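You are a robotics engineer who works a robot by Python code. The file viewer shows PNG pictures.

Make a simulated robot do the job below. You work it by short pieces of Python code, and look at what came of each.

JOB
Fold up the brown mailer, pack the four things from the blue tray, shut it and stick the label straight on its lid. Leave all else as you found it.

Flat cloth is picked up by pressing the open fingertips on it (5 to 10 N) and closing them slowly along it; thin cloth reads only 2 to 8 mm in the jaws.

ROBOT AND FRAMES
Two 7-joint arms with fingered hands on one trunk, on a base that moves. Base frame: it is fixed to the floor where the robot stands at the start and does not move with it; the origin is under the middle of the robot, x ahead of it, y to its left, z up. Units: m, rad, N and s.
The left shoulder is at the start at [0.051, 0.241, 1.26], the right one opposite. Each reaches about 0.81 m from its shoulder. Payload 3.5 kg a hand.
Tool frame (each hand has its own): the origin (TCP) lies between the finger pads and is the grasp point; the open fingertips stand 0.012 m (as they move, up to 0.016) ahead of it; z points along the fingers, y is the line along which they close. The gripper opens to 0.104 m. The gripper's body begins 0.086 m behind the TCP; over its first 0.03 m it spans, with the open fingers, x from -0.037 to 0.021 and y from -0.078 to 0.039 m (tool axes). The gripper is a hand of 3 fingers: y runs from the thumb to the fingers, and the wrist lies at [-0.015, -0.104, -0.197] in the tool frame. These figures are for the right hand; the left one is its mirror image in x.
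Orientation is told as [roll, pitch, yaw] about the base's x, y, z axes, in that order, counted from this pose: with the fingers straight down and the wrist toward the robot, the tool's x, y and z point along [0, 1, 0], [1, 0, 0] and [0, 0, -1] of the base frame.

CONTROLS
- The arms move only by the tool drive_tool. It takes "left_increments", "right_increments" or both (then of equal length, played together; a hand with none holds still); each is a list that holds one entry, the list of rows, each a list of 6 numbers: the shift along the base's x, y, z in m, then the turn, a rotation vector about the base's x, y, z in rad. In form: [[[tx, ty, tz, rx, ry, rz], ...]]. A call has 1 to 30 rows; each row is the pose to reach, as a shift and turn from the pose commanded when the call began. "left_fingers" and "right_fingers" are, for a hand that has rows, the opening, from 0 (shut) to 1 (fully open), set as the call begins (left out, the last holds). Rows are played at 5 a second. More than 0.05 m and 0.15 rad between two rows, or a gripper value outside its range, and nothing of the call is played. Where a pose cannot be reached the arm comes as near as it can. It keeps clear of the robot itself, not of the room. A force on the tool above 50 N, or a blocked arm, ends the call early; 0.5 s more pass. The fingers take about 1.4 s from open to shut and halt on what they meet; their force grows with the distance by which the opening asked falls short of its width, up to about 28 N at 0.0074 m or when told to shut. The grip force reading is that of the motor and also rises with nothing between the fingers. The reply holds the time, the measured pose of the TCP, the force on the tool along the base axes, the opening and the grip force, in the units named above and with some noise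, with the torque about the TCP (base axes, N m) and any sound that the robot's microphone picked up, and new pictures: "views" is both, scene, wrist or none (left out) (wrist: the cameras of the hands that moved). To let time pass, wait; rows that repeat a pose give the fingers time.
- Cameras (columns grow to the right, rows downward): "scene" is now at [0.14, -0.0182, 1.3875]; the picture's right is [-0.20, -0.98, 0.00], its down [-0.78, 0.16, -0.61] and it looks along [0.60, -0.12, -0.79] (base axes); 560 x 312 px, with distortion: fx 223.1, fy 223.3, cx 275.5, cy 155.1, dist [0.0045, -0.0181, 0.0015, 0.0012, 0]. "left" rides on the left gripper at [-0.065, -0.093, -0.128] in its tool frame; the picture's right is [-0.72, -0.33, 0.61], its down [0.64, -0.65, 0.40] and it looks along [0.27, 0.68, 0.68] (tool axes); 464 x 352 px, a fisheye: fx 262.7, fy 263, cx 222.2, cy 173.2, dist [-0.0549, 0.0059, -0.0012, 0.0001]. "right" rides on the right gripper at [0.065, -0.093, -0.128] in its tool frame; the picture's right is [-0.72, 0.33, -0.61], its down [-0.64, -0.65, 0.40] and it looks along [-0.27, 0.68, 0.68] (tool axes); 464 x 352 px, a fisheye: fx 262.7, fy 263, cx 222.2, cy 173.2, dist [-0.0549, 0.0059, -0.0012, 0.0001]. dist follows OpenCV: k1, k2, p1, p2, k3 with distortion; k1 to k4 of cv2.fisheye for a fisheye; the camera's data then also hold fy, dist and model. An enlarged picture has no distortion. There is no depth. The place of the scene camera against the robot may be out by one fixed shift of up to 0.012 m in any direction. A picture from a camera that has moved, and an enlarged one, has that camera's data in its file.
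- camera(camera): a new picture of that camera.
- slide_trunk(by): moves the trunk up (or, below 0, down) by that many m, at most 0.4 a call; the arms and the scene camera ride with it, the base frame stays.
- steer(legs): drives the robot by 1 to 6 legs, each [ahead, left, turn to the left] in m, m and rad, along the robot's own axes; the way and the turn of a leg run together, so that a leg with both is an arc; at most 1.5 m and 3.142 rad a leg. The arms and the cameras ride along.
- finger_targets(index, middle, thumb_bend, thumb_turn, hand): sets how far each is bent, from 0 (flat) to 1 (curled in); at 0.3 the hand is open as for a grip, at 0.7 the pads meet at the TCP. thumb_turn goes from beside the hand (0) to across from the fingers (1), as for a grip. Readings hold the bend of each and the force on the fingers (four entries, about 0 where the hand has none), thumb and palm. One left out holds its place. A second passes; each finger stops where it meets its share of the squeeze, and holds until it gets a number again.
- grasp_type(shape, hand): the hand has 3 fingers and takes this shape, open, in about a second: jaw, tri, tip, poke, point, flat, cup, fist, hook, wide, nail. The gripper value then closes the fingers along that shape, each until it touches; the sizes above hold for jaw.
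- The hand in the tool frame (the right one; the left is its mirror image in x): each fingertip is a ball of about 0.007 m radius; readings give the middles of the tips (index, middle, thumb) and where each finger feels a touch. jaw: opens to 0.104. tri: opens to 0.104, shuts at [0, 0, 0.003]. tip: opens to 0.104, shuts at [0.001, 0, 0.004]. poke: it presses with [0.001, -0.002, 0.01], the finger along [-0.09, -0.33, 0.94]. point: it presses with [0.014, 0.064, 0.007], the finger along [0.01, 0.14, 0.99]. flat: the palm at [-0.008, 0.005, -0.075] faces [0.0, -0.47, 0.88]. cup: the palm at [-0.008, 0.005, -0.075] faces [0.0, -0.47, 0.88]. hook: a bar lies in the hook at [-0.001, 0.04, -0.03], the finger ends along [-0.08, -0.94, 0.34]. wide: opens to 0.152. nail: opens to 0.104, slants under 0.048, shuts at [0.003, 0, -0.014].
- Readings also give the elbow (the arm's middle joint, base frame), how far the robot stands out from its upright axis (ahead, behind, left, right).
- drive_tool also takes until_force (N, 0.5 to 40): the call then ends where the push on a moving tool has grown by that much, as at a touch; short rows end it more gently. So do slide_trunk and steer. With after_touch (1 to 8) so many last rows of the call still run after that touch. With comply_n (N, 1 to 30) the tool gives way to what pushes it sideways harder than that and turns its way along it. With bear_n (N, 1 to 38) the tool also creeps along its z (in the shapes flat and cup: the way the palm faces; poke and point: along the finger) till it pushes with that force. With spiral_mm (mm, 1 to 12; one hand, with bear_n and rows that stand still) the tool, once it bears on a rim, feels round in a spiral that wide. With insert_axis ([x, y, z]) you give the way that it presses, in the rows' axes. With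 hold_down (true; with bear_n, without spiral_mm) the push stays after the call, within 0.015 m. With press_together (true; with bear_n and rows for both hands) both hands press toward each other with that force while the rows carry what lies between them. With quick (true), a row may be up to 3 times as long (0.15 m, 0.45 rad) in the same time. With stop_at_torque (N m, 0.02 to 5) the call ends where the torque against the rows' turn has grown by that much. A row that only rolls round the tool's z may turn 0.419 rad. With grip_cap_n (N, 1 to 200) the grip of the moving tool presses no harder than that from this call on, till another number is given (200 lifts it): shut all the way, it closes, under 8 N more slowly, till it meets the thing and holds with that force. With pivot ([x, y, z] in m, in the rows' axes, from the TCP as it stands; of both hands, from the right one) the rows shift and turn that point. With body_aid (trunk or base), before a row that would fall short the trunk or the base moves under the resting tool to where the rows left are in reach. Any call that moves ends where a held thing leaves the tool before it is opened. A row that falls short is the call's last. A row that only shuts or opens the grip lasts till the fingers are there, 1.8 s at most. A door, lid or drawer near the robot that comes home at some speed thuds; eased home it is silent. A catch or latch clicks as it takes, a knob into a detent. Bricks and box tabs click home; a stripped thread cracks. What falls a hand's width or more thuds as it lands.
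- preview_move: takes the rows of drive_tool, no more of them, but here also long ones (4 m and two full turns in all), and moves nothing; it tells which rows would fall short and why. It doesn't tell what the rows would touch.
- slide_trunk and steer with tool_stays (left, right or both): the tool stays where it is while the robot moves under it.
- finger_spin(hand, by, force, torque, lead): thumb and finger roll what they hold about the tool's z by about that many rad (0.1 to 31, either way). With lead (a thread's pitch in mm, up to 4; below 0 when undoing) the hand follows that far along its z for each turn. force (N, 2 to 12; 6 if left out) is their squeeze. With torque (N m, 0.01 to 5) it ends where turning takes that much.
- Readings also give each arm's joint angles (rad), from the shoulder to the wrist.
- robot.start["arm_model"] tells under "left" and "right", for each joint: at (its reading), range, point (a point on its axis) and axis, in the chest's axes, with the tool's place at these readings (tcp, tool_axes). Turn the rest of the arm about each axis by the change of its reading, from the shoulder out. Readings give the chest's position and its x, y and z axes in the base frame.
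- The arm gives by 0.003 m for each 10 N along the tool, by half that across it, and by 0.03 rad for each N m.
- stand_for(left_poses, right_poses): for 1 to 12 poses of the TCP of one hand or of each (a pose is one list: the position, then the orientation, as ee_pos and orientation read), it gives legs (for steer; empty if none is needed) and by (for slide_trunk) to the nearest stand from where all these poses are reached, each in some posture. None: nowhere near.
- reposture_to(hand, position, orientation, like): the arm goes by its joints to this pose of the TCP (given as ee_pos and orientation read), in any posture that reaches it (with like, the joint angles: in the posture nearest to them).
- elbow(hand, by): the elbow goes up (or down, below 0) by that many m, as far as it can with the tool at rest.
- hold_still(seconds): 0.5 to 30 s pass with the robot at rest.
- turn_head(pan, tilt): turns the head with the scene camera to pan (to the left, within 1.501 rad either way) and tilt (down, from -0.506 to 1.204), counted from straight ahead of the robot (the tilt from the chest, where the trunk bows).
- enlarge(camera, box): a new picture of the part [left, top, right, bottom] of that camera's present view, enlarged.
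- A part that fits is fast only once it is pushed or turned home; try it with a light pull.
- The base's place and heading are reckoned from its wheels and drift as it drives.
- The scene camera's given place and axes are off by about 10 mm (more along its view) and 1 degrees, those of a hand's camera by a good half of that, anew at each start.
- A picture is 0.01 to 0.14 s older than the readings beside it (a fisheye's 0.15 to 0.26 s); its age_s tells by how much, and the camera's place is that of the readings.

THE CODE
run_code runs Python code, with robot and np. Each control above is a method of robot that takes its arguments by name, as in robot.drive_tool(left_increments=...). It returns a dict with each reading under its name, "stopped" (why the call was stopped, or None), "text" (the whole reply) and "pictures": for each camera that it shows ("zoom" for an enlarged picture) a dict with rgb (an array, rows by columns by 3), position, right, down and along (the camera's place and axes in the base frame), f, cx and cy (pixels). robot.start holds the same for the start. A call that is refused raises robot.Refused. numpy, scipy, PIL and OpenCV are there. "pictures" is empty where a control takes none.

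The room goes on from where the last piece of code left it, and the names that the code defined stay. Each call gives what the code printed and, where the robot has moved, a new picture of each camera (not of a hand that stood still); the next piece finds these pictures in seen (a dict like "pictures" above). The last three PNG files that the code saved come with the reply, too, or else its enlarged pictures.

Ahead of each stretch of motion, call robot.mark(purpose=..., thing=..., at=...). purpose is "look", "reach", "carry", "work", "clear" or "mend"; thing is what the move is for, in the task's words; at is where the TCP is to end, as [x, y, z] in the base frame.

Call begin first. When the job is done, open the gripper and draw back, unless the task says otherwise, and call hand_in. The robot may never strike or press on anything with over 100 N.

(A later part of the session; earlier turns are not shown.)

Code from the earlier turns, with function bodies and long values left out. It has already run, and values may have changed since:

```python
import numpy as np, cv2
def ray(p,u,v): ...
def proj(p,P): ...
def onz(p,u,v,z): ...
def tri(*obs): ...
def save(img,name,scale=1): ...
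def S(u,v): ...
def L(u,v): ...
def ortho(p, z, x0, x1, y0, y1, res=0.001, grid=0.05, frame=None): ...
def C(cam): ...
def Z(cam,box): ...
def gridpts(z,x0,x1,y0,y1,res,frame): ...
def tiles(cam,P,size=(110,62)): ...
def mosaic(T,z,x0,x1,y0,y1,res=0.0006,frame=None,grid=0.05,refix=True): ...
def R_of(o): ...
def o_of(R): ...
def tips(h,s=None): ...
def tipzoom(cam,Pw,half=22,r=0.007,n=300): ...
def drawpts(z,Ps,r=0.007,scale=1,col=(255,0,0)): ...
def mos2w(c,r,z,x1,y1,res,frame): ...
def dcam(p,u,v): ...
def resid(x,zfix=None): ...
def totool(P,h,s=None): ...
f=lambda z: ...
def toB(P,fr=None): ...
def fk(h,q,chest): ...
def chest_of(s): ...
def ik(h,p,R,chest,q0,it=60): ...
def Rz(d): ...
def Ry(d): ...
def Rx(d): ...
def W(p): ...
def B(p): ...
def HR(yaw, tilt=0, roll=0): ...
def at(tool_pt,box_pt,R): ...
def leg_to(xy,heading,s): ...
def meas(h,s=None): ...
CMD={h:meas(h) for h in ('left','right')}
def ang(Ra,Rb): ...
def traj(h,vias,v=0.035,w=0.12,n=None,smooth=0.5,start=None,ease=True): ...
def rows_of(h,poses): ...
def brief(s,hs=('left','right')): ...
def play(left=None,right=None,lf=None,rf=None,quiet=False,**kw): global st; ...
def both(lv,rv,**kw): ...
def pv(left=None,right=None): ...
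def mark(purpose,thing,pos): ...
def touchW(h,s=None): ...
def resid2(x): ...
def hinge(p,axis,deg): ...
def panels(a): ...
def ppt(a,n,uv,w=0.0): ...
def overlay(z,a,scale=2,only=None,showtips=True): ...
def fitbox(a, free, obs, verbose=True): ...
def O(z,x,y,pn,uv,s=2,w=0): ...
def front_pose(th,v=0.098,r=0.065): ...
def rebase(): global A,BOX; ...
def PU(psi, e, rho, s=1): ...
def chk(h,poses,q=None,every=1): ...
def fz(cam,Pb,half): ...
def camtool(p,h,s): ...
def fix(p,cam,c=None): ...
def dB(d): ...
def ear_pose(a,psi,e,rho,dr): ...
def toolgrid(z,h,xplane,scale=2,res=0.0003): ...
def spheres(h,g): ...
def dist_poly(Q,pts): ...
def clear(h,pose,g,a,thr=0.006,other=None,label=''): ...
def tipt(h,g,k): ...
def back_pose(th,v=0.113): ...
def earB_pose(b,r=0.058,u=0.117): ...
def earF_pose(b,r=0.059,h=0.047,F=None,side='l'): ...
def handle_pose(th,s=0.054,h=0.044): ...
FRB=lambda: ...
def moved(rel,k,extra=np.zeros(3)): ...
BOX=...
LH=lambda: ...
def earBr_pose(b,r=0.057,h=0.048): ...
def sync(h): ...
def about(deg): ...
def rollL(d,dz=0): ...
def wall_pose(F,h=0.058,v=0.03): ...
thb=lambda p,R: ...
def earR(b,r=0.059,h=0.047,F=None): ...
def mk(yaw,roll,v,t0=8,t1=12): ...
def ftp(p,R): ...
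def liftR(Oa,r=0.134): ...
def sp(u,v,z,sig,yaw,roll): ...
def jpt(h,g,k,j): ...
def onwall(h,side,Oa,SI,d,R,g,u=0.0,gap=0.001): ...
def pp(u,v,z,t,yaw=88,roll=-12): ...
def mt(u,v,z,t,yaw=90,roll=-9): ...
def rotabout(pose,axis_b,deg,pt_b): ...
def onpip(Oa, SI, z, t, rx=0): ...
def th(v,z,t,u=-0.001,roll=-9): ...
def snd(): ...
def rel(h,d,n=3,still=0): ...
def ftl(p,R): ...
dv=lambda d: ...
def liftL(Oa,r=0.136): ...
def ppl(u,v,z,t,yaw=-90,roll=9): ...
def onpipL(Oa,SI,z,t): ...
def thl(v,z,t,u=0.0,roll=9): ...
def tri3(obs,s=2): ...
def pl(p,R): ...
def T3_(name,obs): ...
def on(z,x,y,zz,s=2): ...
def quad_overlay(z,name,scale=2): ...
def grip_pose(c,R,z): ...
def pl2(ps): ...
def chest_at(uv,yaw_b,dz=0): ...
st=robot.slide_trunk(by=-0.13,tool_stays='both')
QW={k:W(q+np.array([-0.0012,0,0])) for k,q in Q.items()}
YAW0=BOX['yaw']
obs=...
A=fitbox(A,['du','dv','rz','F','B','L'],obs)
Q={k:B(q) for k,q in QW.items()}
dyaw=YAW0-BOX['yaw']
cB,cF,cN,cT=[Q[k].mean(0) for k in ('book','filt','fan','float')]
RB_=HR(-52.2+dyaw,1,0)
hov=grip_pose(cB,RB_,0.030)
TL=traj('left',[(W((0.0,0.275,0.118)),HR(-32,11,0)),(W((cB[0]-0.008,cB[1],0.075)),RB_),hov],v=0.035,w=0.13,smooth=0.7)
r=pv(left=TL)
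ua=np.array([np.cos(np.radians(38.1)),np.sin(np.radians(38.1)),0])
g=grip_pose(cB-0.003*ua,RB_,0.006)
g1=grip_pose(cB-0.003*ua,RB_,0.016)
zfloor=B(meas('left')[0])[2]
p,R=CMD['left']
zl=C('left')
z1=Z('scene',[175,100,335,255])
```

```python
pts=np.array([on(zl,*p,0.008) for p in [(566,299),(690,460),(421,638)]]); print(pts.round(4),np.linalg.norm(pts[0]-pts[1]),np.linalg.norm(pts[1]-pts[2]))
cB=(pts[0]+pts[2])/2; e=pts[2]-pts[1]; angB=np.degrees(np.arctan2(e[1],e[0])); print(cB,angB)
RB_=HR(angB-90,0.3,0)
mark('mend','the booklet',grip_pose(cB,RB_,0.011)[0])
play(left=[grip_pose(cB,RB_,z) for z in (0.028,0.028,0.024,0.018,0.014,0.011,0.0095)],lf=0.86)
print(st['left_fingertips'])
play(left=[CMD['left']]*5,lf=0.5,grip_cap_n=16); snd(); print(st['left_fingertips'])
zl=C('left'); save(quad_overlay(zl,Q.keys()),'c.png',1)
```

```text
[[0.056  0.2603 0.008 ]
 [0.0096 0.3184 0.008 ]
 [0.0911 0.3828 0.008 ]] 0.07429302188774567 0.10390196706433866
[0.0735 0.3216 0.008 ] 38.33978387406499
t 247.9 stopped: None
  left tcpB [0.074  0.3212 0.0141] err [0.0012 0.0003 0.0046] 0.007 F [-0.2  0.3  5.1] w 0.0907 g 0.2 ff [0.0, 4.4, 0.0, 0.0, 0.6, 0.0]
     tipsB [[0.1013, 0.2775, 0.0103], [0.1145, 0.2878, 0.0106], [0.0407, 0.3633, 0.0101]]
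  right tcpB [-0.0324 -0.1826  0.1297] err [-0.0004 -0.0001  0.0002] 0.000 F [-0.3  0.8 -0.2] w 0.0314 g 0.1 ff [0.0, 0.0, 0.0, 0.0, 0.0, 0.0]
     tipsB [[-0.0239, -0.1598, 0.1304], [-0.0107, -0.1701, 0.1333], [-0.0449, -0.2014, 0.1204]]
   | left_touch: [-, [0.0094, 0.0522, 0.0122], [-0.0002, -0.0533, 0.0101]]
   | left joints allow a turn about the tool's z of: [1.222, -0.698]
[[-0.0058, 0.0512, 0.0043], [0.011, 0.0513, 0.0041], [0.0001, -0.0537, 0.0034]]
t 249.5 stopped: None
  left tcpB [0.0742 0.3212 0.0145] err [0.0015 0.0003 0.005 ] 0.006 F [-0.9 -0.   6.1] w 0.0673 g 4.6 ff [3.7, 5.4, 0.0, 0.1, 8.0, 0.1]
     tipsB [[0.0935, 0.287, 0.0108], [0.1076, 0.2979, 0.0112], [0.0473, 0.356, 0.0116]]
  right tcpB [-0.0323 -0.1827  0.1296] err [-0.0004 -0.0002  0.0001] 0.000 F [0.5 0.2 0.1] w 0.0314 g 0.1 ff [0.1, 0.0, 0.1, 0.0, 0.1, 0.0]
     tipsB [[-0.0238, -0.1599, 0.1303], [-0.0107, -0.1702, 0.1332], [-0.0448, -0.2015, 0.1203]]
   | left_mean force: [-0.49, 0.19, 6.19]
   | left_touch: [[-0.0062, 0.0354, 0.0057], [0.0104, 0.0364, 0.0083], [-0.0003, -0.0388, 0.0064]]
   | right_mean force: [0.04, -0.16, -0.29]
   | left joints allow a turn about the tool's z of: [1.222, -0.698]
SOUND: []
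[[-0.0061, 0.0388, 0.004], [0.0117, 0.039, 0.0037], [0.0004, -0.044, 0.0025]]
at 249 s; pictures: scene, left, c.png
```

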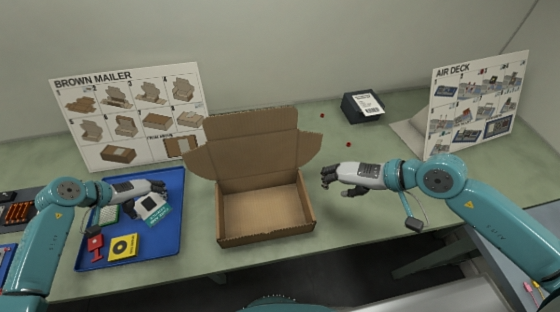

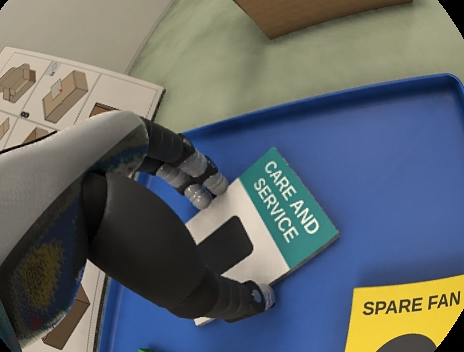

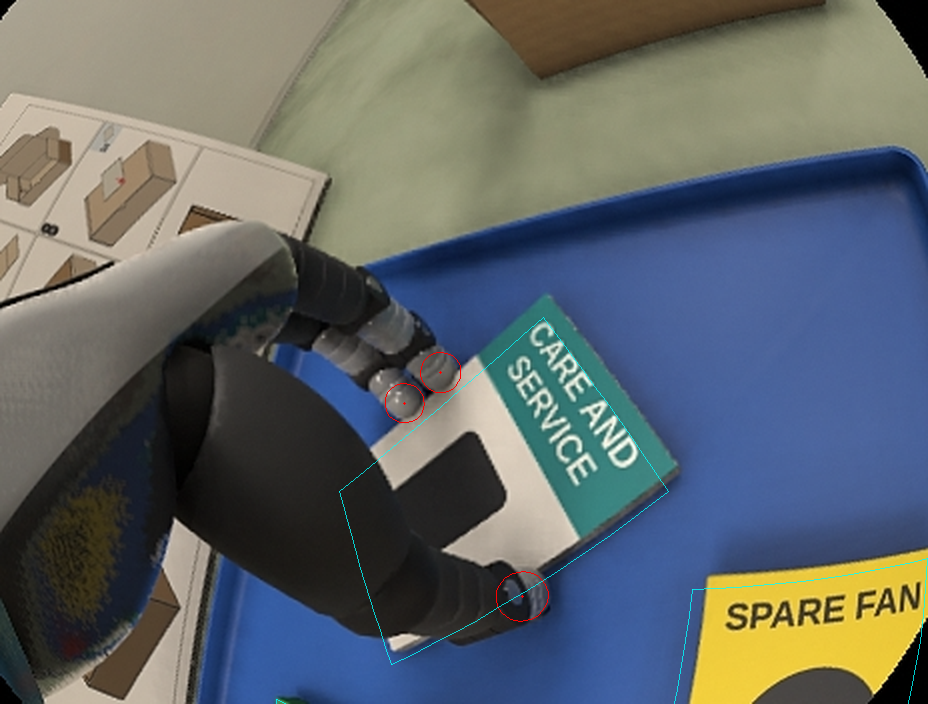

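```python
RB_=HR(angB-90,1.6,6)
cB2=cB+0.0015*np.array([np.cos(np.radians(angB-90)),np.sin(np.radians(angB-90)),0])
play(left=[grip_pose(cB2,RB_,z) for z in (0.0135,0.0125,0.0105,0.008,0.0065)],lf=0.82)
print(st['left_fingertips'])
play(left=[CMD['left']]*5,lf=0.5,grip_cap_n=16); snd(); print(st['left_fingertips'])
zl=fz('left',cB,110); save(zl['rgb'],'c.png',2)
```

```text
t 251.0 stopped: None
  left tcpB [0.076  0.3188 0.0122] err [ 0.0023 -0.001   0.0058] 0.004 F [ 0.5 -1.4 11.2] w 0.0876 g 10.6 ff [1.7, 0.0, 0.1, 0.1, 9.3, 0.0]
     tipsB [[0.1025, 0.2767, 0.0086], [0.1149, 0.2869, 0.01], [0.0429, 0.3626, 0.0083]]
  right tcpB [-0.0324 -0.183   0.1295] err [-0.0005 -0.0005  0.    ] 0.001 F [ 0.6 -0.8  0. ] w 0.0314 g 0.0 ff [0.1, 0.1, 0.0, 0.0, 0.0, 0.1]
     tipsB [[-0.0239, -0.1602, 0.1302], [-0.0107, -0.1705, 0.1331], [-0.0449, -0.2018, 0.1202]]
   | left_touch: [[-0.0095, 0.0545, 0.0102], -, [-0.0015, -0.0628, 0.0086]]
   | left joints allow a turn about the tool's z of: [1.745, -0.698]
[[-0.0057, 0.0493, 0.0042], [0.0104, 0.0491, 0.0045], [0.0009, -0.055, 0.0027]]
t 252.5 stopped: None
  left tcpB [0.0756 0.3224 0.0139] err [0.0019 0.0027 0.0075] 0.010 F [-0.6  1.4 15.6] w 0.0691 g 15.8 ff [9.0, 3.6, 0.1, 0.0, 19.8, 0.0]
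     tipsB [[0.095, 0.2896, 0.0106], [0.1074, 0.3005, 0.0132], [0.0495, 0.3591, 0.0104]]
  right tcpB [-0.0336 -0.1836  0.131 ] err [-0.0017 -0.0011  0.0015] 0.000 F [-0.3  0.9 -0.2] w 0.0314 g 0.0 ff [0.1, 0.0, 0.0, 0.1, 0.1, 0.0]
     tipsB [[-0.0251, -0.1608, 0.1317], [-0.012, -0.1711, 0.1346], [-0.0461, -0.2024, 0.1217]]
   | left_mean force: [-2.38, 0.99, 14.92]
   | left_touch: [[-0.0059, 0.034, 0.0063], [0.0097, 0.0343, 0.0086], [-0.0002, -0.0447, 0.0063]]
   | right_mean force: [-0.15, 0.01, 0.07]
   | left joints allow a turn about the tool's z of: [1.745, -0.698]
SOUND: []
[[-0.0056, 0.0377, 0.0035], [0.0111, 0.0369, 0.0027], [0.002, -0.045, 0.0028]]
at 253 s; pictures: scene, left, c.png
```

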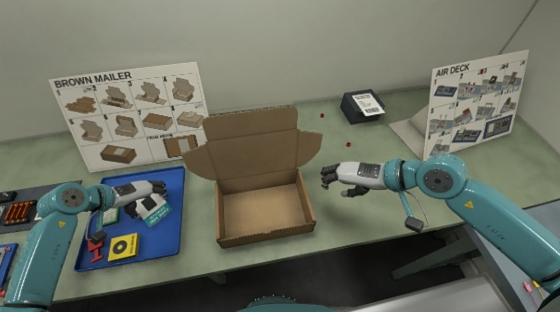

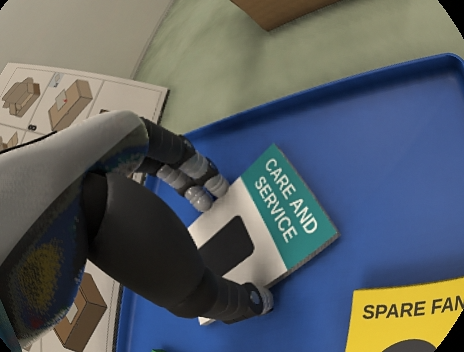

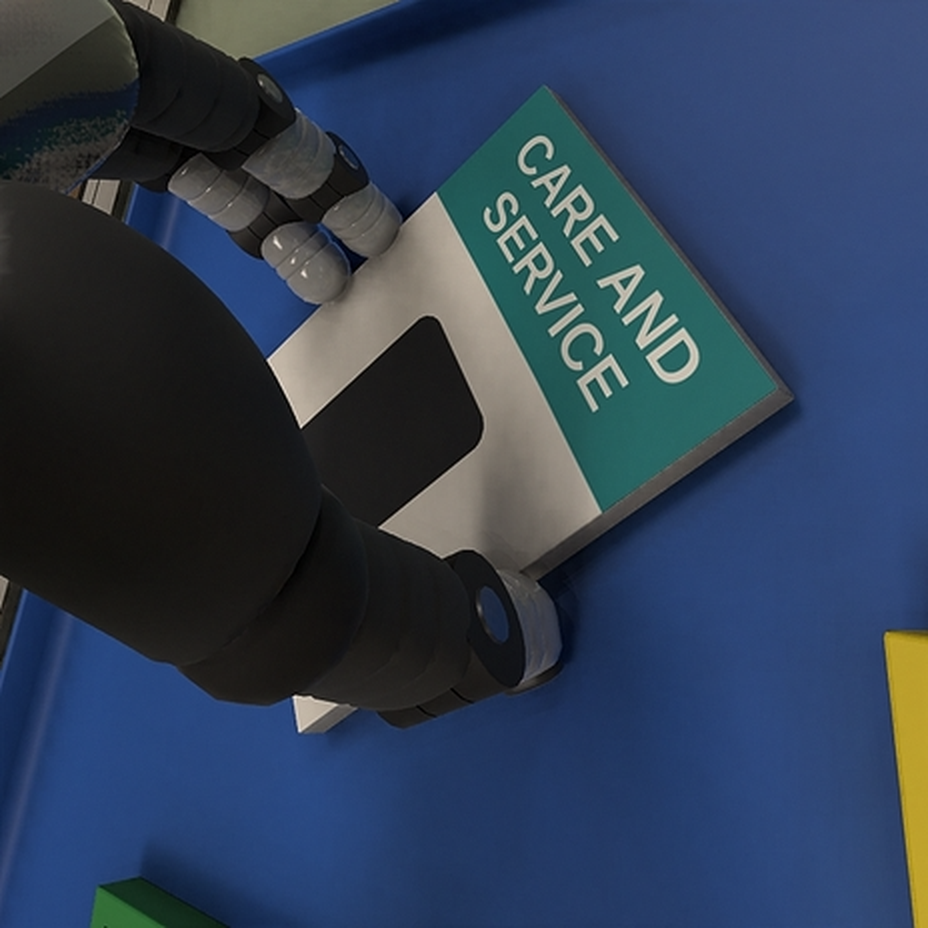

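```python
p,R=CMD['left']
play(left=[(p+np.array([0,0,z]),R) for z in (0.003,0.006,0.009,0.013,0.02,0.028)]); snd(); print(st['left_fingertips'])
zl=fz('left',cB+[0,0,0.015],110); save(zl['rgb'],'c.png',2)
```

```text
t 254.4 stopped: stopped in row 6 (left hand): the held thing left the tool; the commanded pose is now the measured one
  left tcpB [0.0745 0.3194 0.0329] err [-0.0014 -0.0029 -0.0044] 0.004 F [-0.2 -0.1  0.1] w 0.0492 g 0.0 ff [0.1, 0.0, 0.0, 0.1, 0.0, 0.0]
     tipsB [[0.0902, 0.29, 0.0298], [0.1047, 0.301, 0.0314], [0.0542, 0.3458, 0.0286]]
  right tcpB [-0.0316 -0.1838  0.1309] err [ 0.0003 -0.0013  0.0014] 0.001 F [-1.1 -0.1 -0.6] w 0.0314 g 0.1 ff [0.1, 0.0, 0.1, 0.1, 0.0, 0.1]
     tipsB [[-0.0231, -0.1611, 0.1316], [-0.0099, -0.1714, 0.1345], [-0.0441, -0.2026, 0.1216]]
   | left joints allow a turn about the tool's z of: [4.887, -0.698]
   | stopped in row 6 (left hand): the held thing left the tool; the commanded pose is now the measured one
SOUND: []
[[-0.0063, 0.0327, 0.0033], [0.012, 0.0331, 0.0037], [0.0, -0.0334, 0.0034]]
at 254 s; pictures: scene, left, c.png
```

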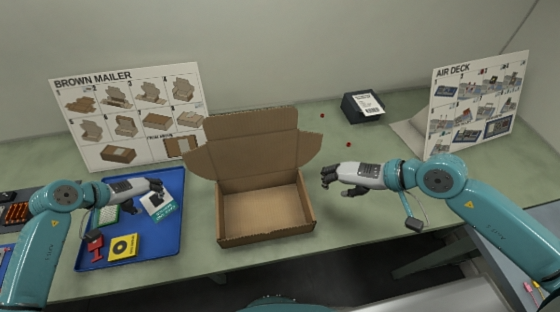

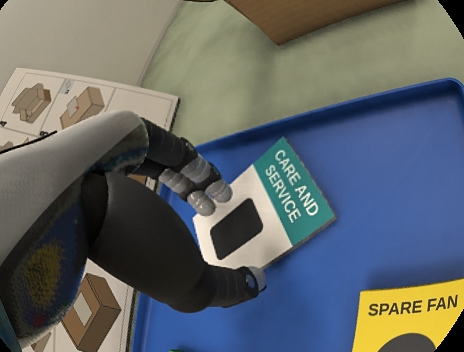

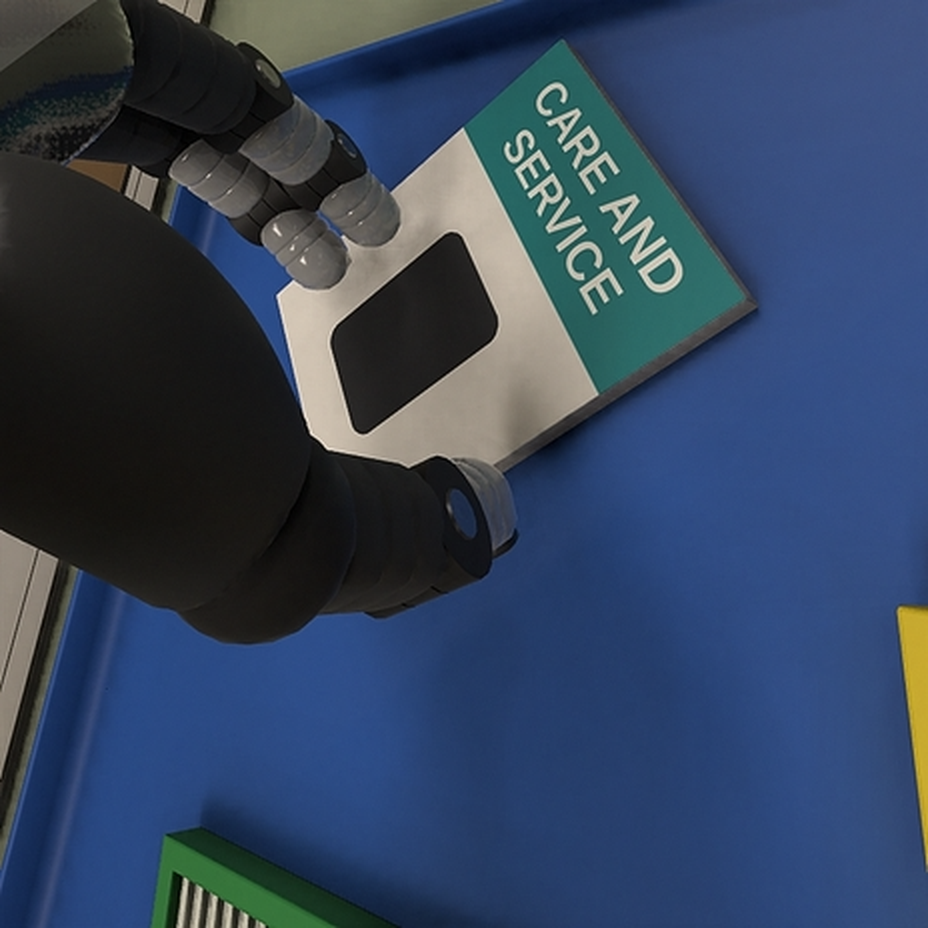

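```python
pts=np.array([on(zl,*p,0.008) for p in [(563,39),(747,294),(276,296)]]); print(pts.round(4),np.linalg.norm(pts[0]-pts[1]),np.linalg.norm(pts[0]-pts[2]))
print('bottom corner at z=.002',on(zl,757,307,0.002).round(4),'at .003',on(zl,757,307,0.003).round(4))
cB=(pts[1]+pts[2])/2; e=pts[2]-pts[0]; angB=np.degrees(np.arctan2(e[1],e[0])); print(cB,angB)
st=robot.grasp_type(shape='tip',hand='left'); brief(st,['left']); print(st['left_fingertips'],st['left_bend']); sync('left')
zl=C('left'); save(quad_overlay(zl,[]),'c.png',1)
```

```text
[[0.059  0.2446 0.008 ]
 [0.0186 0.3045 0.008 ]
 [0.1463 0.3023 0.008 ]] 0.07223808168051629 0.10460682476846454
bottom corner at z=.002 [0.0192 0.3053 0.002 ] at .003 [0.0189 0.3055 0.003 ]
[0.0824 0.3034 0.008 ] 33.447945915883494
t 255.3 stopped: None
  left tcpB [0.0745 0.3194 0.0328] err [ 0.      0.     -0.0001] 0.004 F [ 0.4 -0.   0.4] w 0.1016 g 0.0 ff [0.0, 0.0, 0.0, 0.1, 0.0, 0.1]
     tipsB [[0.1104, 0.2746, 0.0316], [0.0752, 0.3258, 0.0766], [0.0384, 0.3661, 0.0288]]
[[0.0001, 0.0573, 0.0028], [0.0092, -0.0034, -0.0432], [0.0003, -0.0591, 0.0025]] [0.3, 0.91, 0.32, 0.97]
at 255 s; pictures: scene, left, c.png
```

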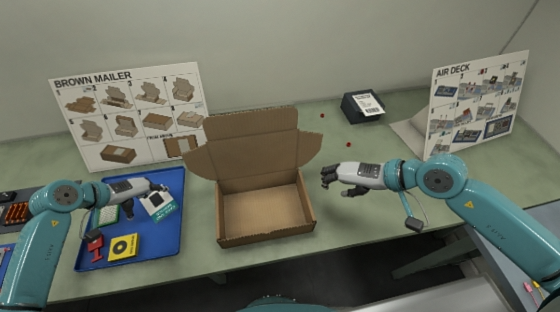

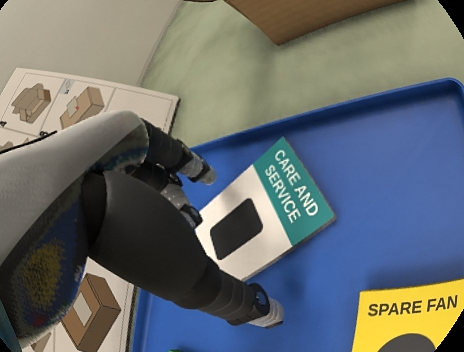

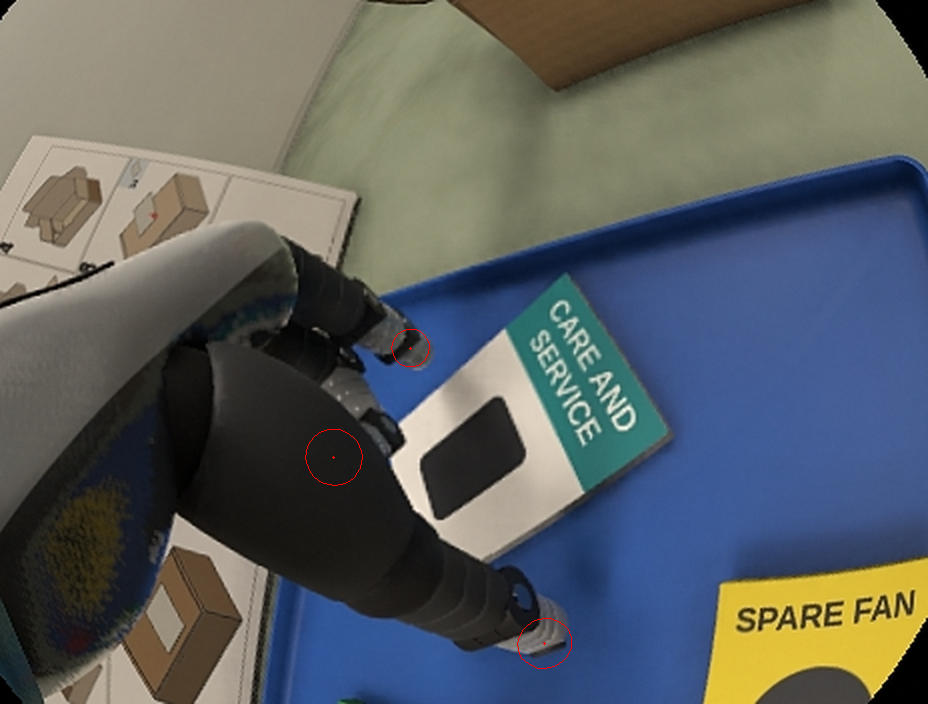

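```python
print(CMD['left'])
print(Q)
print(A)
zs=C('scene'); zl=C('left')
save(zs['rgb'],'s.png',2); save(zl['rgb'],'l.png',2)
```

```text
(array([0.6115, 0.4503, 0.8348]), array([[ 0.5803,  0.8101,  0.0836],
       [ 0.8077, -0.5856,  0.0686],
       [ 0.1045,  0.0278, -0.9941]]))
{'fan': array([[-0.0609,  0.4117,  0.0155],
       [-0.057 ,  0.3454,  0.0155],
       [ 0.0007,  0.3496,  0.0155],
       [-0.0027,  0.4157,  0.0155]]), 'filt': array([[0.0415, 0.4712, 0.01  ],
       [0.0478, 0.415 , 0.01  ],
       [0.1475, 0.4271, 0.01  ],
       [0.1412, 0.483 , 0.01  ]]), 'book': array([[0.0129, 0.3245, 0.004 ],
       [0.0592, 0.2674, 0.004 ],
       [0.1413, 0.332 , 0.004 ],
       [0.0953, 0.3905, 0.004 ]]), 'float': array([[-0.0259,  0.4715,  0.0128],
       [-0.016 ,  0.4378,  0.0128],
       [ 0.0192,  0.447 ,  0.0128],
       [ 0.0099,  0.4829,  0.0128]]), 'T': array([[-0.0494,  0.4622,  0.0055],
       [-0.0412,  0.4339,  0.0055]]), 'stem': array([[-0.0415,  0.4541,  0.007 ],
       [-0.0397,  0.4455,  0.007 ],
       [-0.0205,  0.4508,  0.007 ],
       [-0.0223,  0.4607,  0.007 ]])}
{'F': 86.1229, 'du': 0, 'dv': 0, 'dz': 0, 'rx': 0, 'ry': 0, 'rz': 0, 'B': 85.8114, 'Ol': 90, 'eBl': 90, 'eFl': 90, 'L': -0.7898, 'eBr': 90, 'eFr': 90, 'Or': 90, 'Sr': 90, 'Ir': 90, 'Sl': 90, 'Il': 90}
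at 255 s; pictures: s.png, l.png
```

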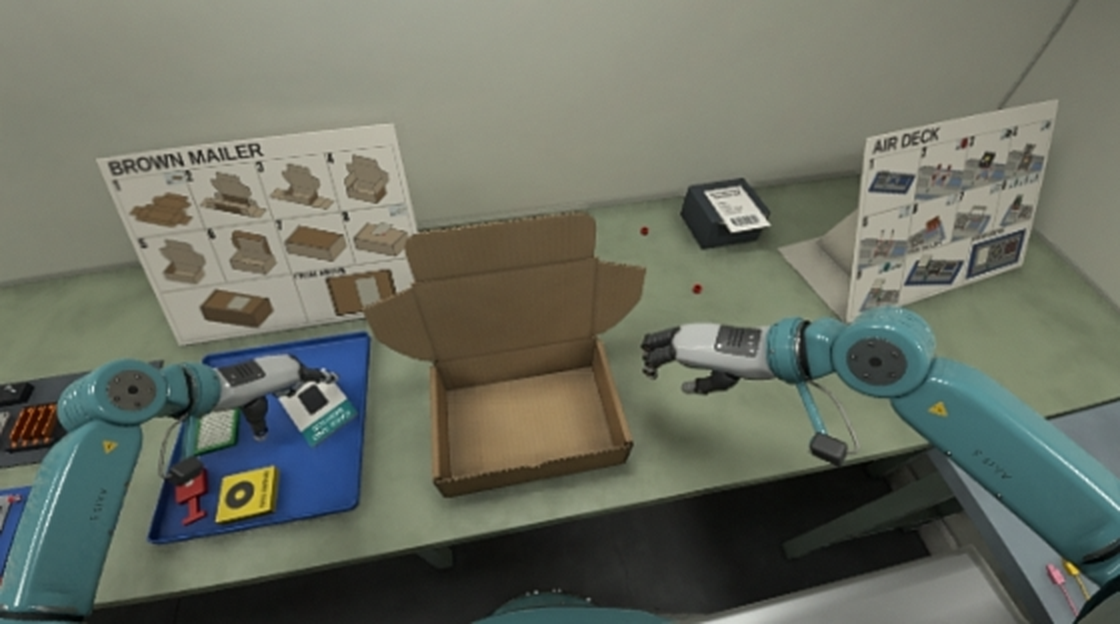

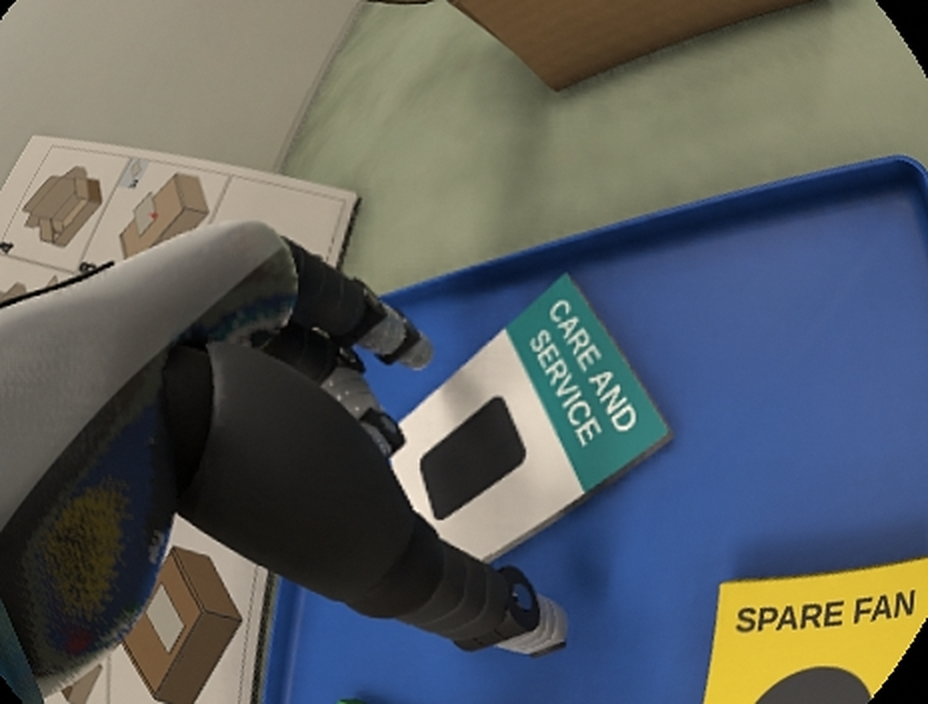

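```python
for x,y in [(566,274),(670,432),(507,331),(583,491),(402,421),(484,560)]:
    print((x,y),on(zl,x,y,0.008).round(4))
z1=fz('left',(0.075,0.31,0.006),90); save(z1['rgb'],'z1.png',2)
z2=fz('scene',(0.075,0.31,0.006),35); save(z2['rgb'],'z2.png',2)
print(z1['rgb'].shape,z2['rgb'].shape)
```

```text
(566, 274) [0.0597 0.2446 0.008 ]
(670, 432) [0.0186 0.3051 0.008 ]
(507, 331) [0.0849 0.2627 0.008 ]
(583, 491) [0.046  0.3218 0.008 ]
(402, 421) [0.1371 0.2952 0.008 ]
(484, 560) [0.0809 0.347  0.008 ]
(464, 464, 3) (312, 560, 3)
at 255 s; pictures: z1.png, z2.png
```

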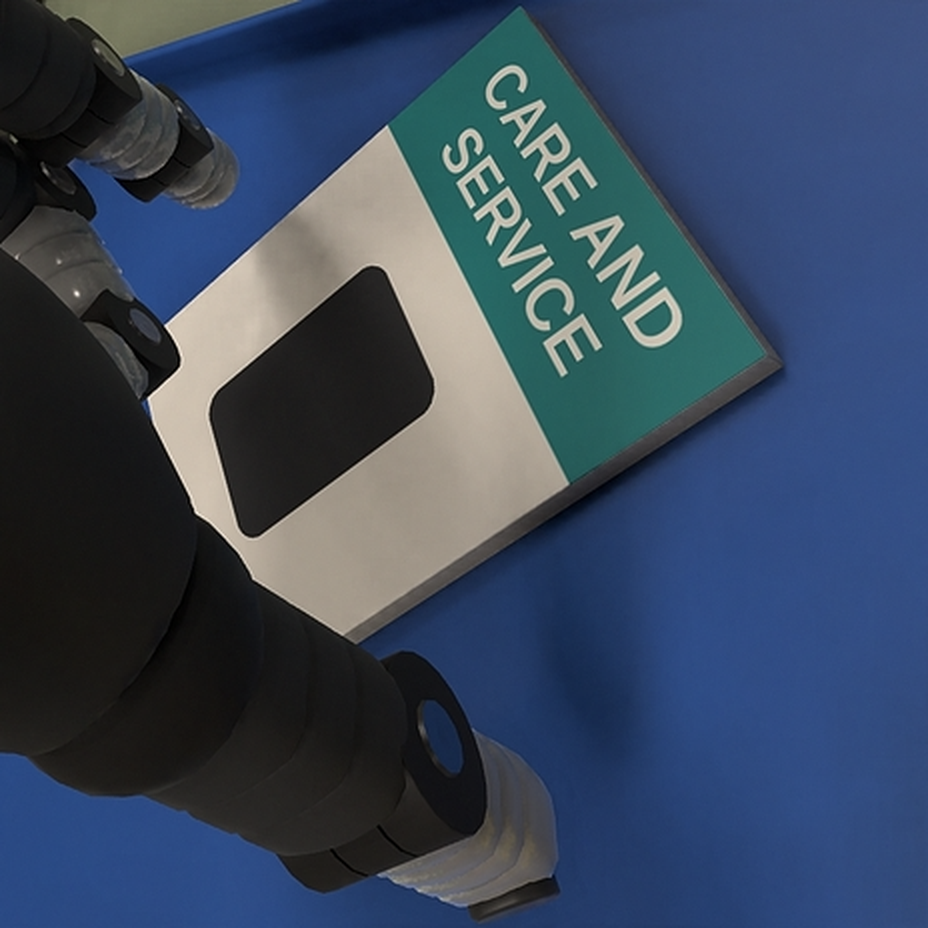

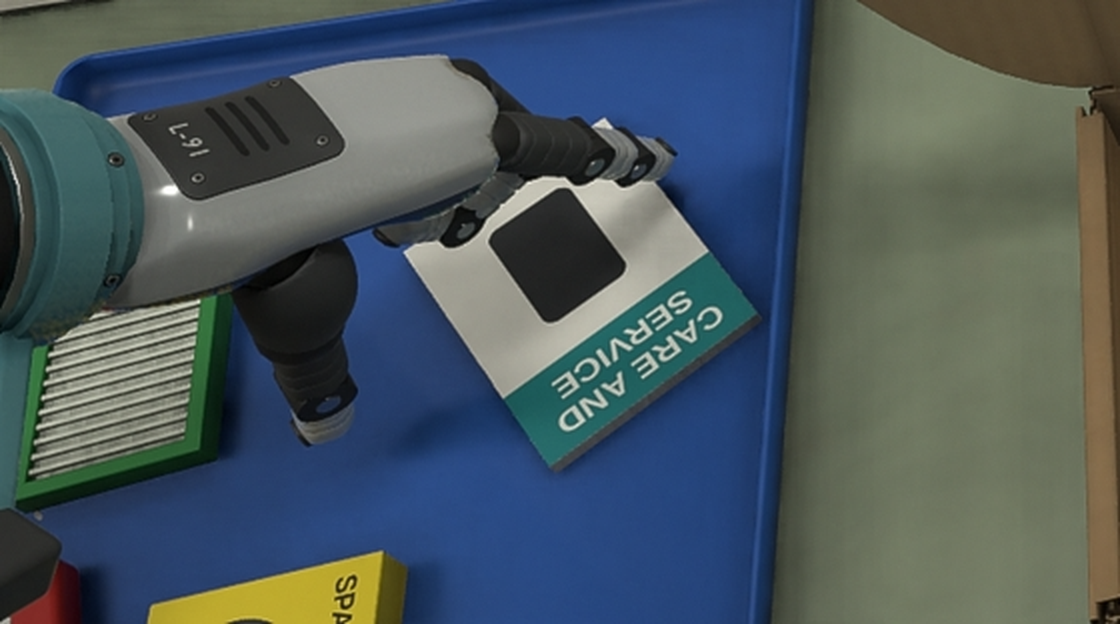

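```python
cB=np.array([0.0828,0.3035,0.008]); Rb=HR(-56.7,0,0)
pb=lambda z:(W((cB[0],cB[1],z))+Rb@np.array([0,0.0005,0]),Rb)
rows=traj('left',[pb(0.024)],v=0.012,w=0.06,ease=False)+[pb(z) for z in (0.020,0.016,0.013,0.011,0.009,0.007)]
r=pv(left=rows)
if 'every row' in r['text']:
    mark('reach','booklet',pb(0.012)[0])
    play(left=rows,lf=0.87,until_force=4,grip_cap_n=5)
    print(st['left_fingertips'],st['left_wrist_torque'])
    z1=fz('left',(0.075,0.31,0.006),100); save(z1['rgb'],'z1.png',2)
```

```text
PREVIEW 9 rows: every row is in reach
left fingertips at the last pose, as now bent (base frame): [[0.668, 0.399, 0.806], [0.626, 0.446, 0.852], [0.579, 0.476, 0.807]]
t 257.9 stopped: stopped in row 9 (left hand): the force on the tool changed by as much as was asked; the commanded pose now lies on the row's line, as far along as the tool got
  left tcpB [0.0829 0.3035 0.0117] err [-0.0002  0.0004  0.0047] 0.008 F [-1.  -0.5  2.5] w 0.0896 g 0.1 ff [0.6, 0.0, 0.0, 0.1, 0.7, 0.1]
     tipsB [[0.1116, 0.2599, 0.0085], [0.0885, 0.311, 0.0585], [0.0535, 0.3475, 0.0082]]
  right tcpB [-0.0318 -0.1839  0.1308] err [ 0.0001 -0.0014  0.0013] 0.001 F [0.7 1.1 0. ] w 0.0314 g 0.0 ff [0.1, 0.0, 0.1, 0.1, 0.0, 0.0]
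     tipsB [[-0.0234, -0.1611, 0.1315], [-0.0102, -0.1714, 0.1344], [-0.0443, -0.2027, 0.1215]]
   | left_touch: [[-0.0002, 0.0519, 0.0093], -, [0.0004, -0.0533, 0.0102]]
   | left joints allow a turn about the tool's z of: [1.047, -0.698]
   | stopped in row 9 (left hand): the force on the tool changed by as much as was asked; the commanded pose now lies on the row's line, as far along as the tool got
[[0.0, 0.0522, 0.0033], [0.0092, -0.0031, -0.0467], [-0.0003, -0.0529, 0.0034]] [-0.01, -0.02, 0.02]
at 258 s; pictures: scene, left, z1.png
```

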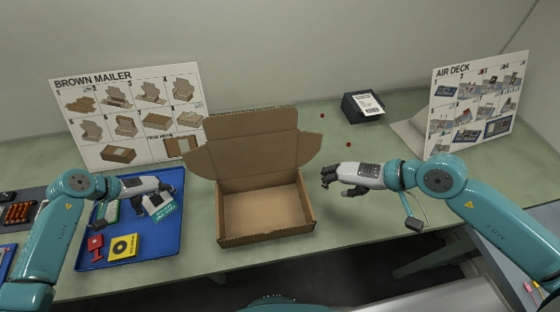

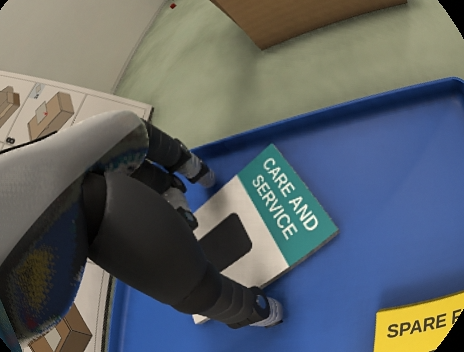

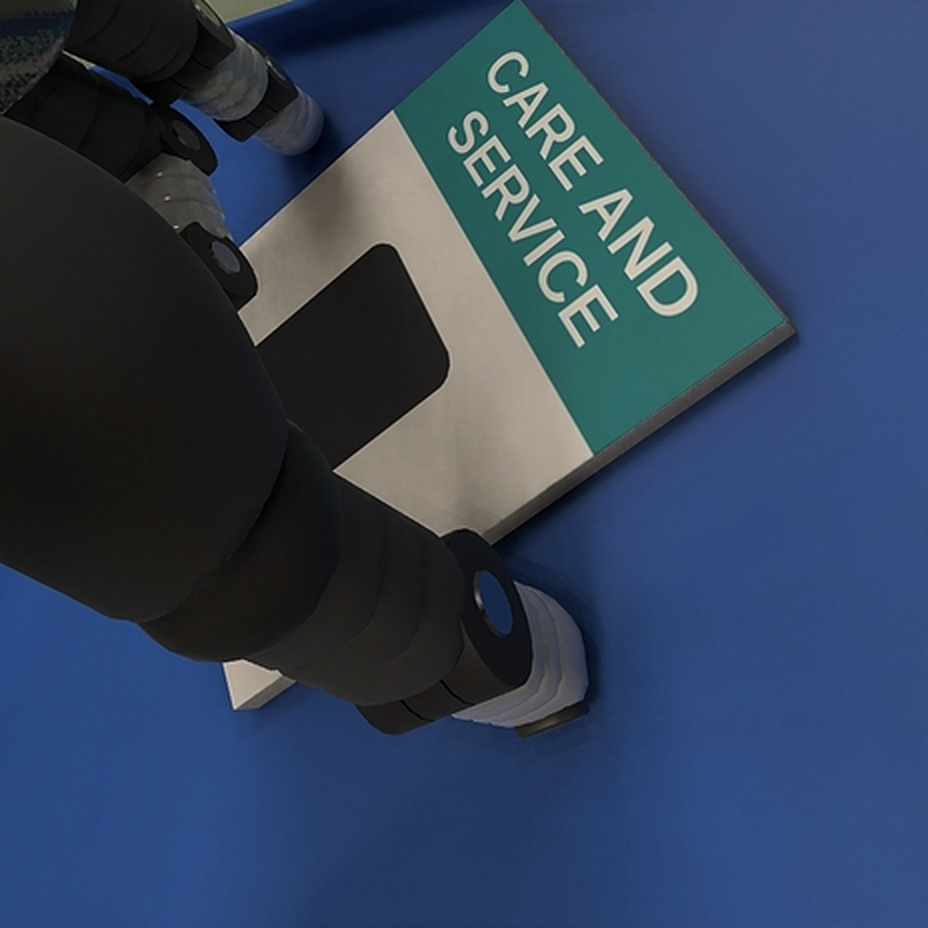

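```python
mark('reach','booklet',CMD['left'][0])
play(left=[CMD['left']]*3,lf=0.0,bear_n=3,grip_cap_n=5)
print(st['left_fingertips'],st['left_wrist_torque'])
z1=fz('left',(0.075,0.31,0.006),100); save(z1['rgb'],'z1.png',2)
```

```text
t 259.2 stopped: None
  left tcpB [0.0838 0.3042 0.0142] err [0.0008 0.0006 0.0033] 0.011 F [0.5 0.6 4.1] w 0.0704 g 4.5 ff [6.0, 0.0, 0.1, 0.0, 5.5, 0.1]
     tipsB [[0.1057, 0.2711, 0.01], [0.0886, 0.3114, 0.0644], [0.06, 0.3407, 0.0112]]
  right tcpB [-0.0318 -0.1839  0.1308] err [ 0.0001 -0.0014  0.0013] 0.001 F [-0.8  0.6  0.6] w 0.0314 g 0.1 ff [0.1, 0.1, 0.0, 0.0, 0.1, 0.0]
     tipsB [[-0.0234, -0.1611, 0.1315], [-0.0102, -0.1714, 0.1344], [-0.0443, -0.2027, 0.1215]]
   | left_mean force: [0.01, -0.21, 4.5]
   | left_touch: [[0.0013, 0.0383, 0.0078], -, [0.0002, -0.0398, 0.006]]
   | right_mean force: [0.1, -0.31, 0.06]
   | left joints allow a turn about the tool's z of: [1.047, -0.698]
[[0.0, 0.0396, 0.0043], [0.0085, -0.0032, -0.0501], [0.0003, -0.0436, 0.0029]] [0.01, -0.03, 0.03]
at 259 s; pictures: scene, left, z1.png
```

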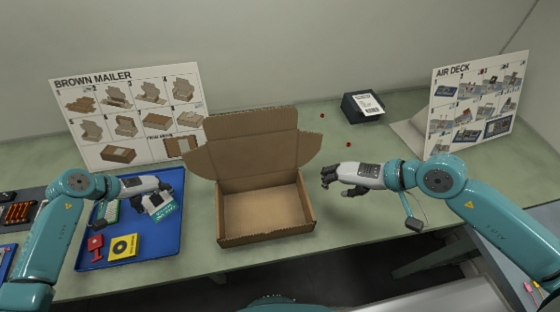

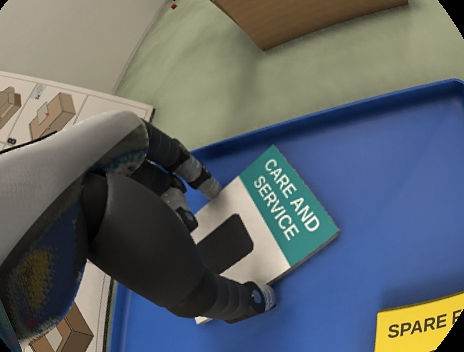

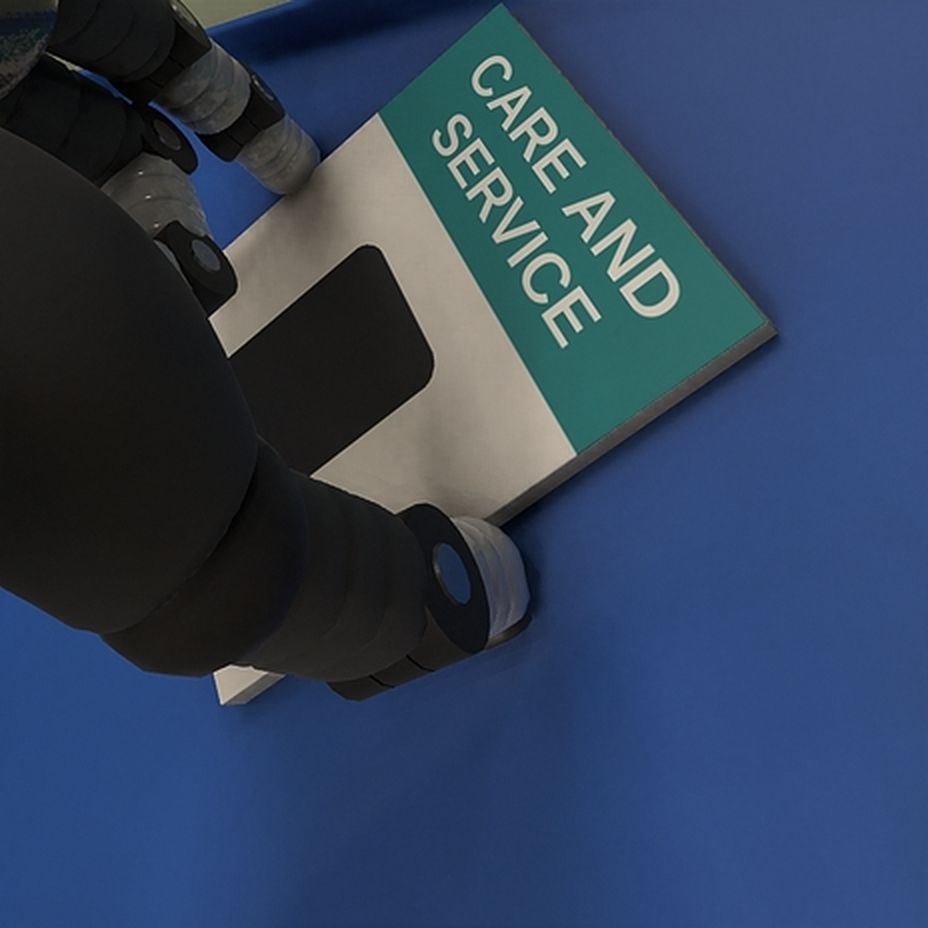

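```python
Rb=HR(-56.7,1.8,0)
pi=at((0,0.0396,0.0043),(0.1047,0.2705,0.0085),Rb)
print(B(pi),B(CMD['left'][0]))
mark('reach','booklet',pi)
play(left=[(pi,Rb)]*3,lf=0.77)
play(left=[CMD['left']]*2,lf=0.0,grip_cap_n=4)
print(st['left_fingertips'],st['left_wrist_torque'])
z1=fz('left',(0.075,0.31,0.006),100); save(z1['rgb'],'z1.png',2)
```

```text
[0.0829 0.3037 0.0116] [0.0837 0.3041 0.013 ]
t 260.4 stopped: None
  left tcpB [0.0824 0.3008 0.0138] err [-0.0005 -0.0029  0.0022] 0.013 F [ 1.7 -2.1  8. ] w 0.0785 g 0.1 ff [0.0, 0.0, 0.0, 0.0, 8.0, 0.0]
     tipsB [[0.1074, 0.2635, 0.0113], [0.0867, 0.3089, 0.0639], [0.0569, 0.341, 0.0101]]
  right tcpB [-0.0318 -0.1842  0.1307] err [ 0.0001 -0.0017  0.0012] 0.001 F [ 0.2  0.6 -0.4] w 0.0314 g 0.1 ff [0.1, 0.0, 0.0, 0.0, 0.0, 0.1]
     tipsB [[-0.0233, -0.1614, 0.1314], [-0.0102, -0.1717, 0.1343], [-0.0443, -0.203, 0.1214]]
   | left_mean force: [2.01, -1.08, 8.95]
   | left_touch: [-, -, [-0.0032, -0.0535, 0.012]]
   | right_mean force: [-0.12, -0.09, 0.15]
   | left joints allow a turn about the tool's z of: [1.047, -0.873]
t 261.9 stopped: None
  left tcpB [0.081  0.3036 0.0145] err [-0.0019 -0.0001  0.0029] 0.014 F [-0.3  1.8  8.8] w 0.0672 g 3.7 ff [3.0, 0.0, 0.0, 0.1, 9.9, 0.0]
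     tipsB [[0.1009, 0.2728, 0.0115], [0.0861, 0.3119, 0.0669], [0.0555, 0.3438, 0.0109]]
  right tcpB [-0.032  -0.1839  0.1309] err [-0.     -0.0015  0.0014] 0.000 F [0.1 0.1 1.5] w 0.0314 g 0.0 ff [0.1, 0.0, 0.0, 0.1, 0.0, 0.1]
     tipsB [[-0.0235, -0.1612, 0.1316], [-0.0103, -0.1715, 0.1345], [-0.0444, -0.2028, 0.1216]]
   | left_mean force: [-0.06, 0.34, 8.17]
   | left_touch: [[-0.0002, 0.0323, 0.006], -, [-0.002, -0.0512, 0.009]]
   | right_mean force: [-0.1, 0.17, 0.07]
   | left joints allow a turn about the tool's z of: [1.047, -0.873]
[[-0.0004, 0.0366, 0.0038], [0.0093, -0.003, -0.0524], [0.0008, -0.0477, 0.0026]] [0.2, 0.33, -0.05]
at 262 s; pictures: scene, left, z1.png
```

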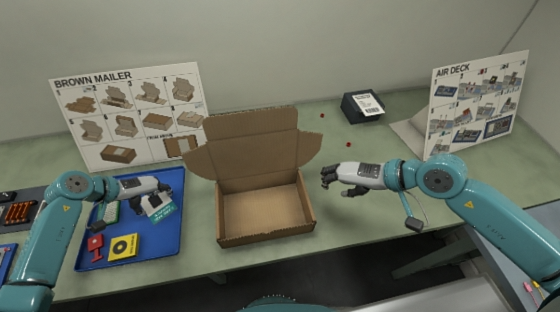

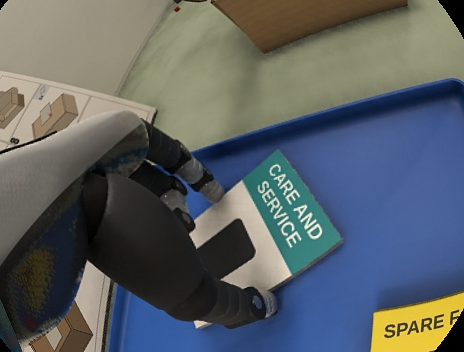

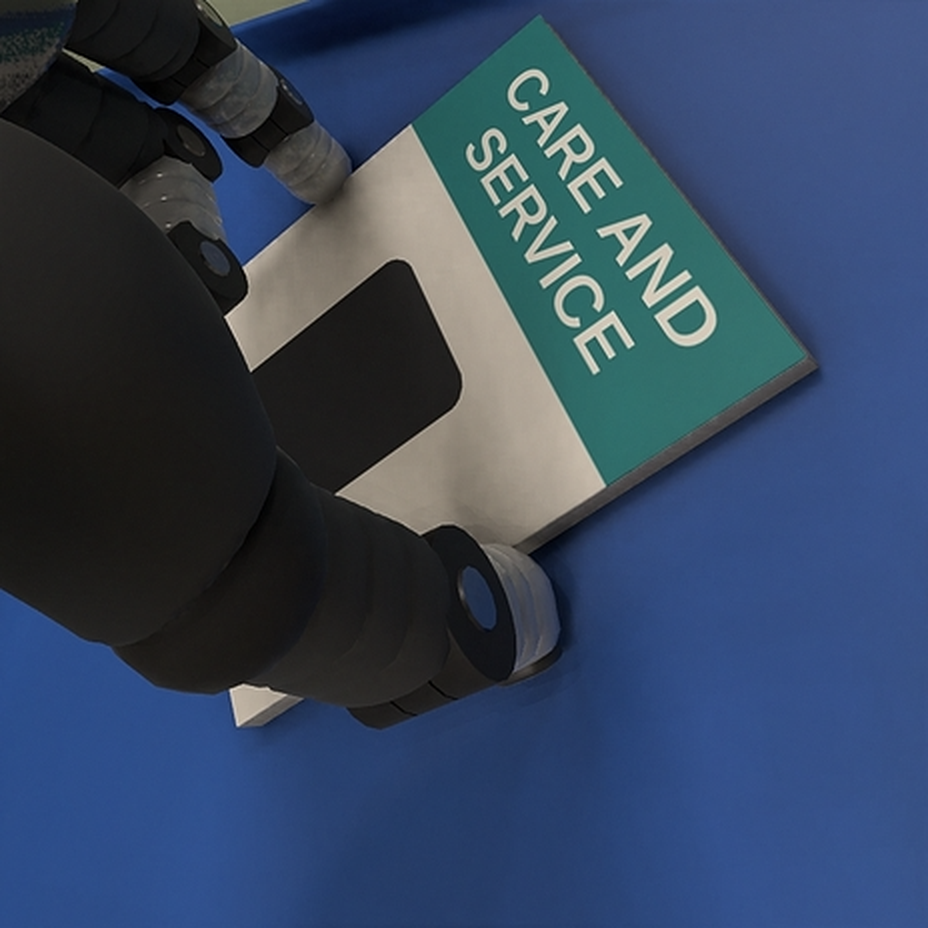

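```python
mark('carry','booklet',W((0,-0.04,0.012)))
p,R=CMD['left']
rows=[(p+np.array([0,0,z]),R) for z in (0.002,0.005,0.009,0.014,0.020)]
play(left=rows)
print(st['left_fingertips'],st['left_wrist_torque'])
z1=fz('left',(0.075,0.31,0.02),110); save(z1['rgb'],'z1.png',2)
z2=fz('scene',(0.075,0.31,0.02),35); save(z2['rgb'],'z2.png',2)
```

```text
t 263.4 stopped: stopped in row 5 (left hand): the held thing left the tool; the commanded pose is now the measured one
  left tcpB [0.0809 0.3038 0.0238] err [-0.002   0.0001 -0.0078] 0.007 F [-0.6 -0.6 -1.1] w 0.042 g 0.1 ff [0.1, 0.1, 0.0, 0.0, 0.0, 0.1]
     tipsB [[0.0947, 0.2838, 0.0205], [0.0847, 0.3134, 0.0711], [0.063, 0.3315, 0.0202]]
  right tcpB [-0.0315 -0.1839  0.1308] err [ 0.0004 -0.0014  0.0013] 0.001 F [-0.4  0.   0. ] w 0.0314 g 0.0 ff [0.0, 0.0, 0.0, 0.0, 0.0, 0.0]
     tipsB [[-0.023, -0.1611, 0.1315], [-0.0098, -0.1714, 0.1344], [-0.044, -0.2027, 0.1215]]
   | left joints allow a turn about the tool's z of: [1.222, -0.698]
   | stopped in row 5 (left hand): the held thing left the tool; the commanded pose is now the measured one
[[0.0005, 0.0242, 0.0041], [0.0087, -0.0043, -0.0474], [0.0003, -0.033, 0.0025]] [0.0, -0.01, 0.01]
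at 264 s; pictures: scene, left, z1.png, z2.png
```

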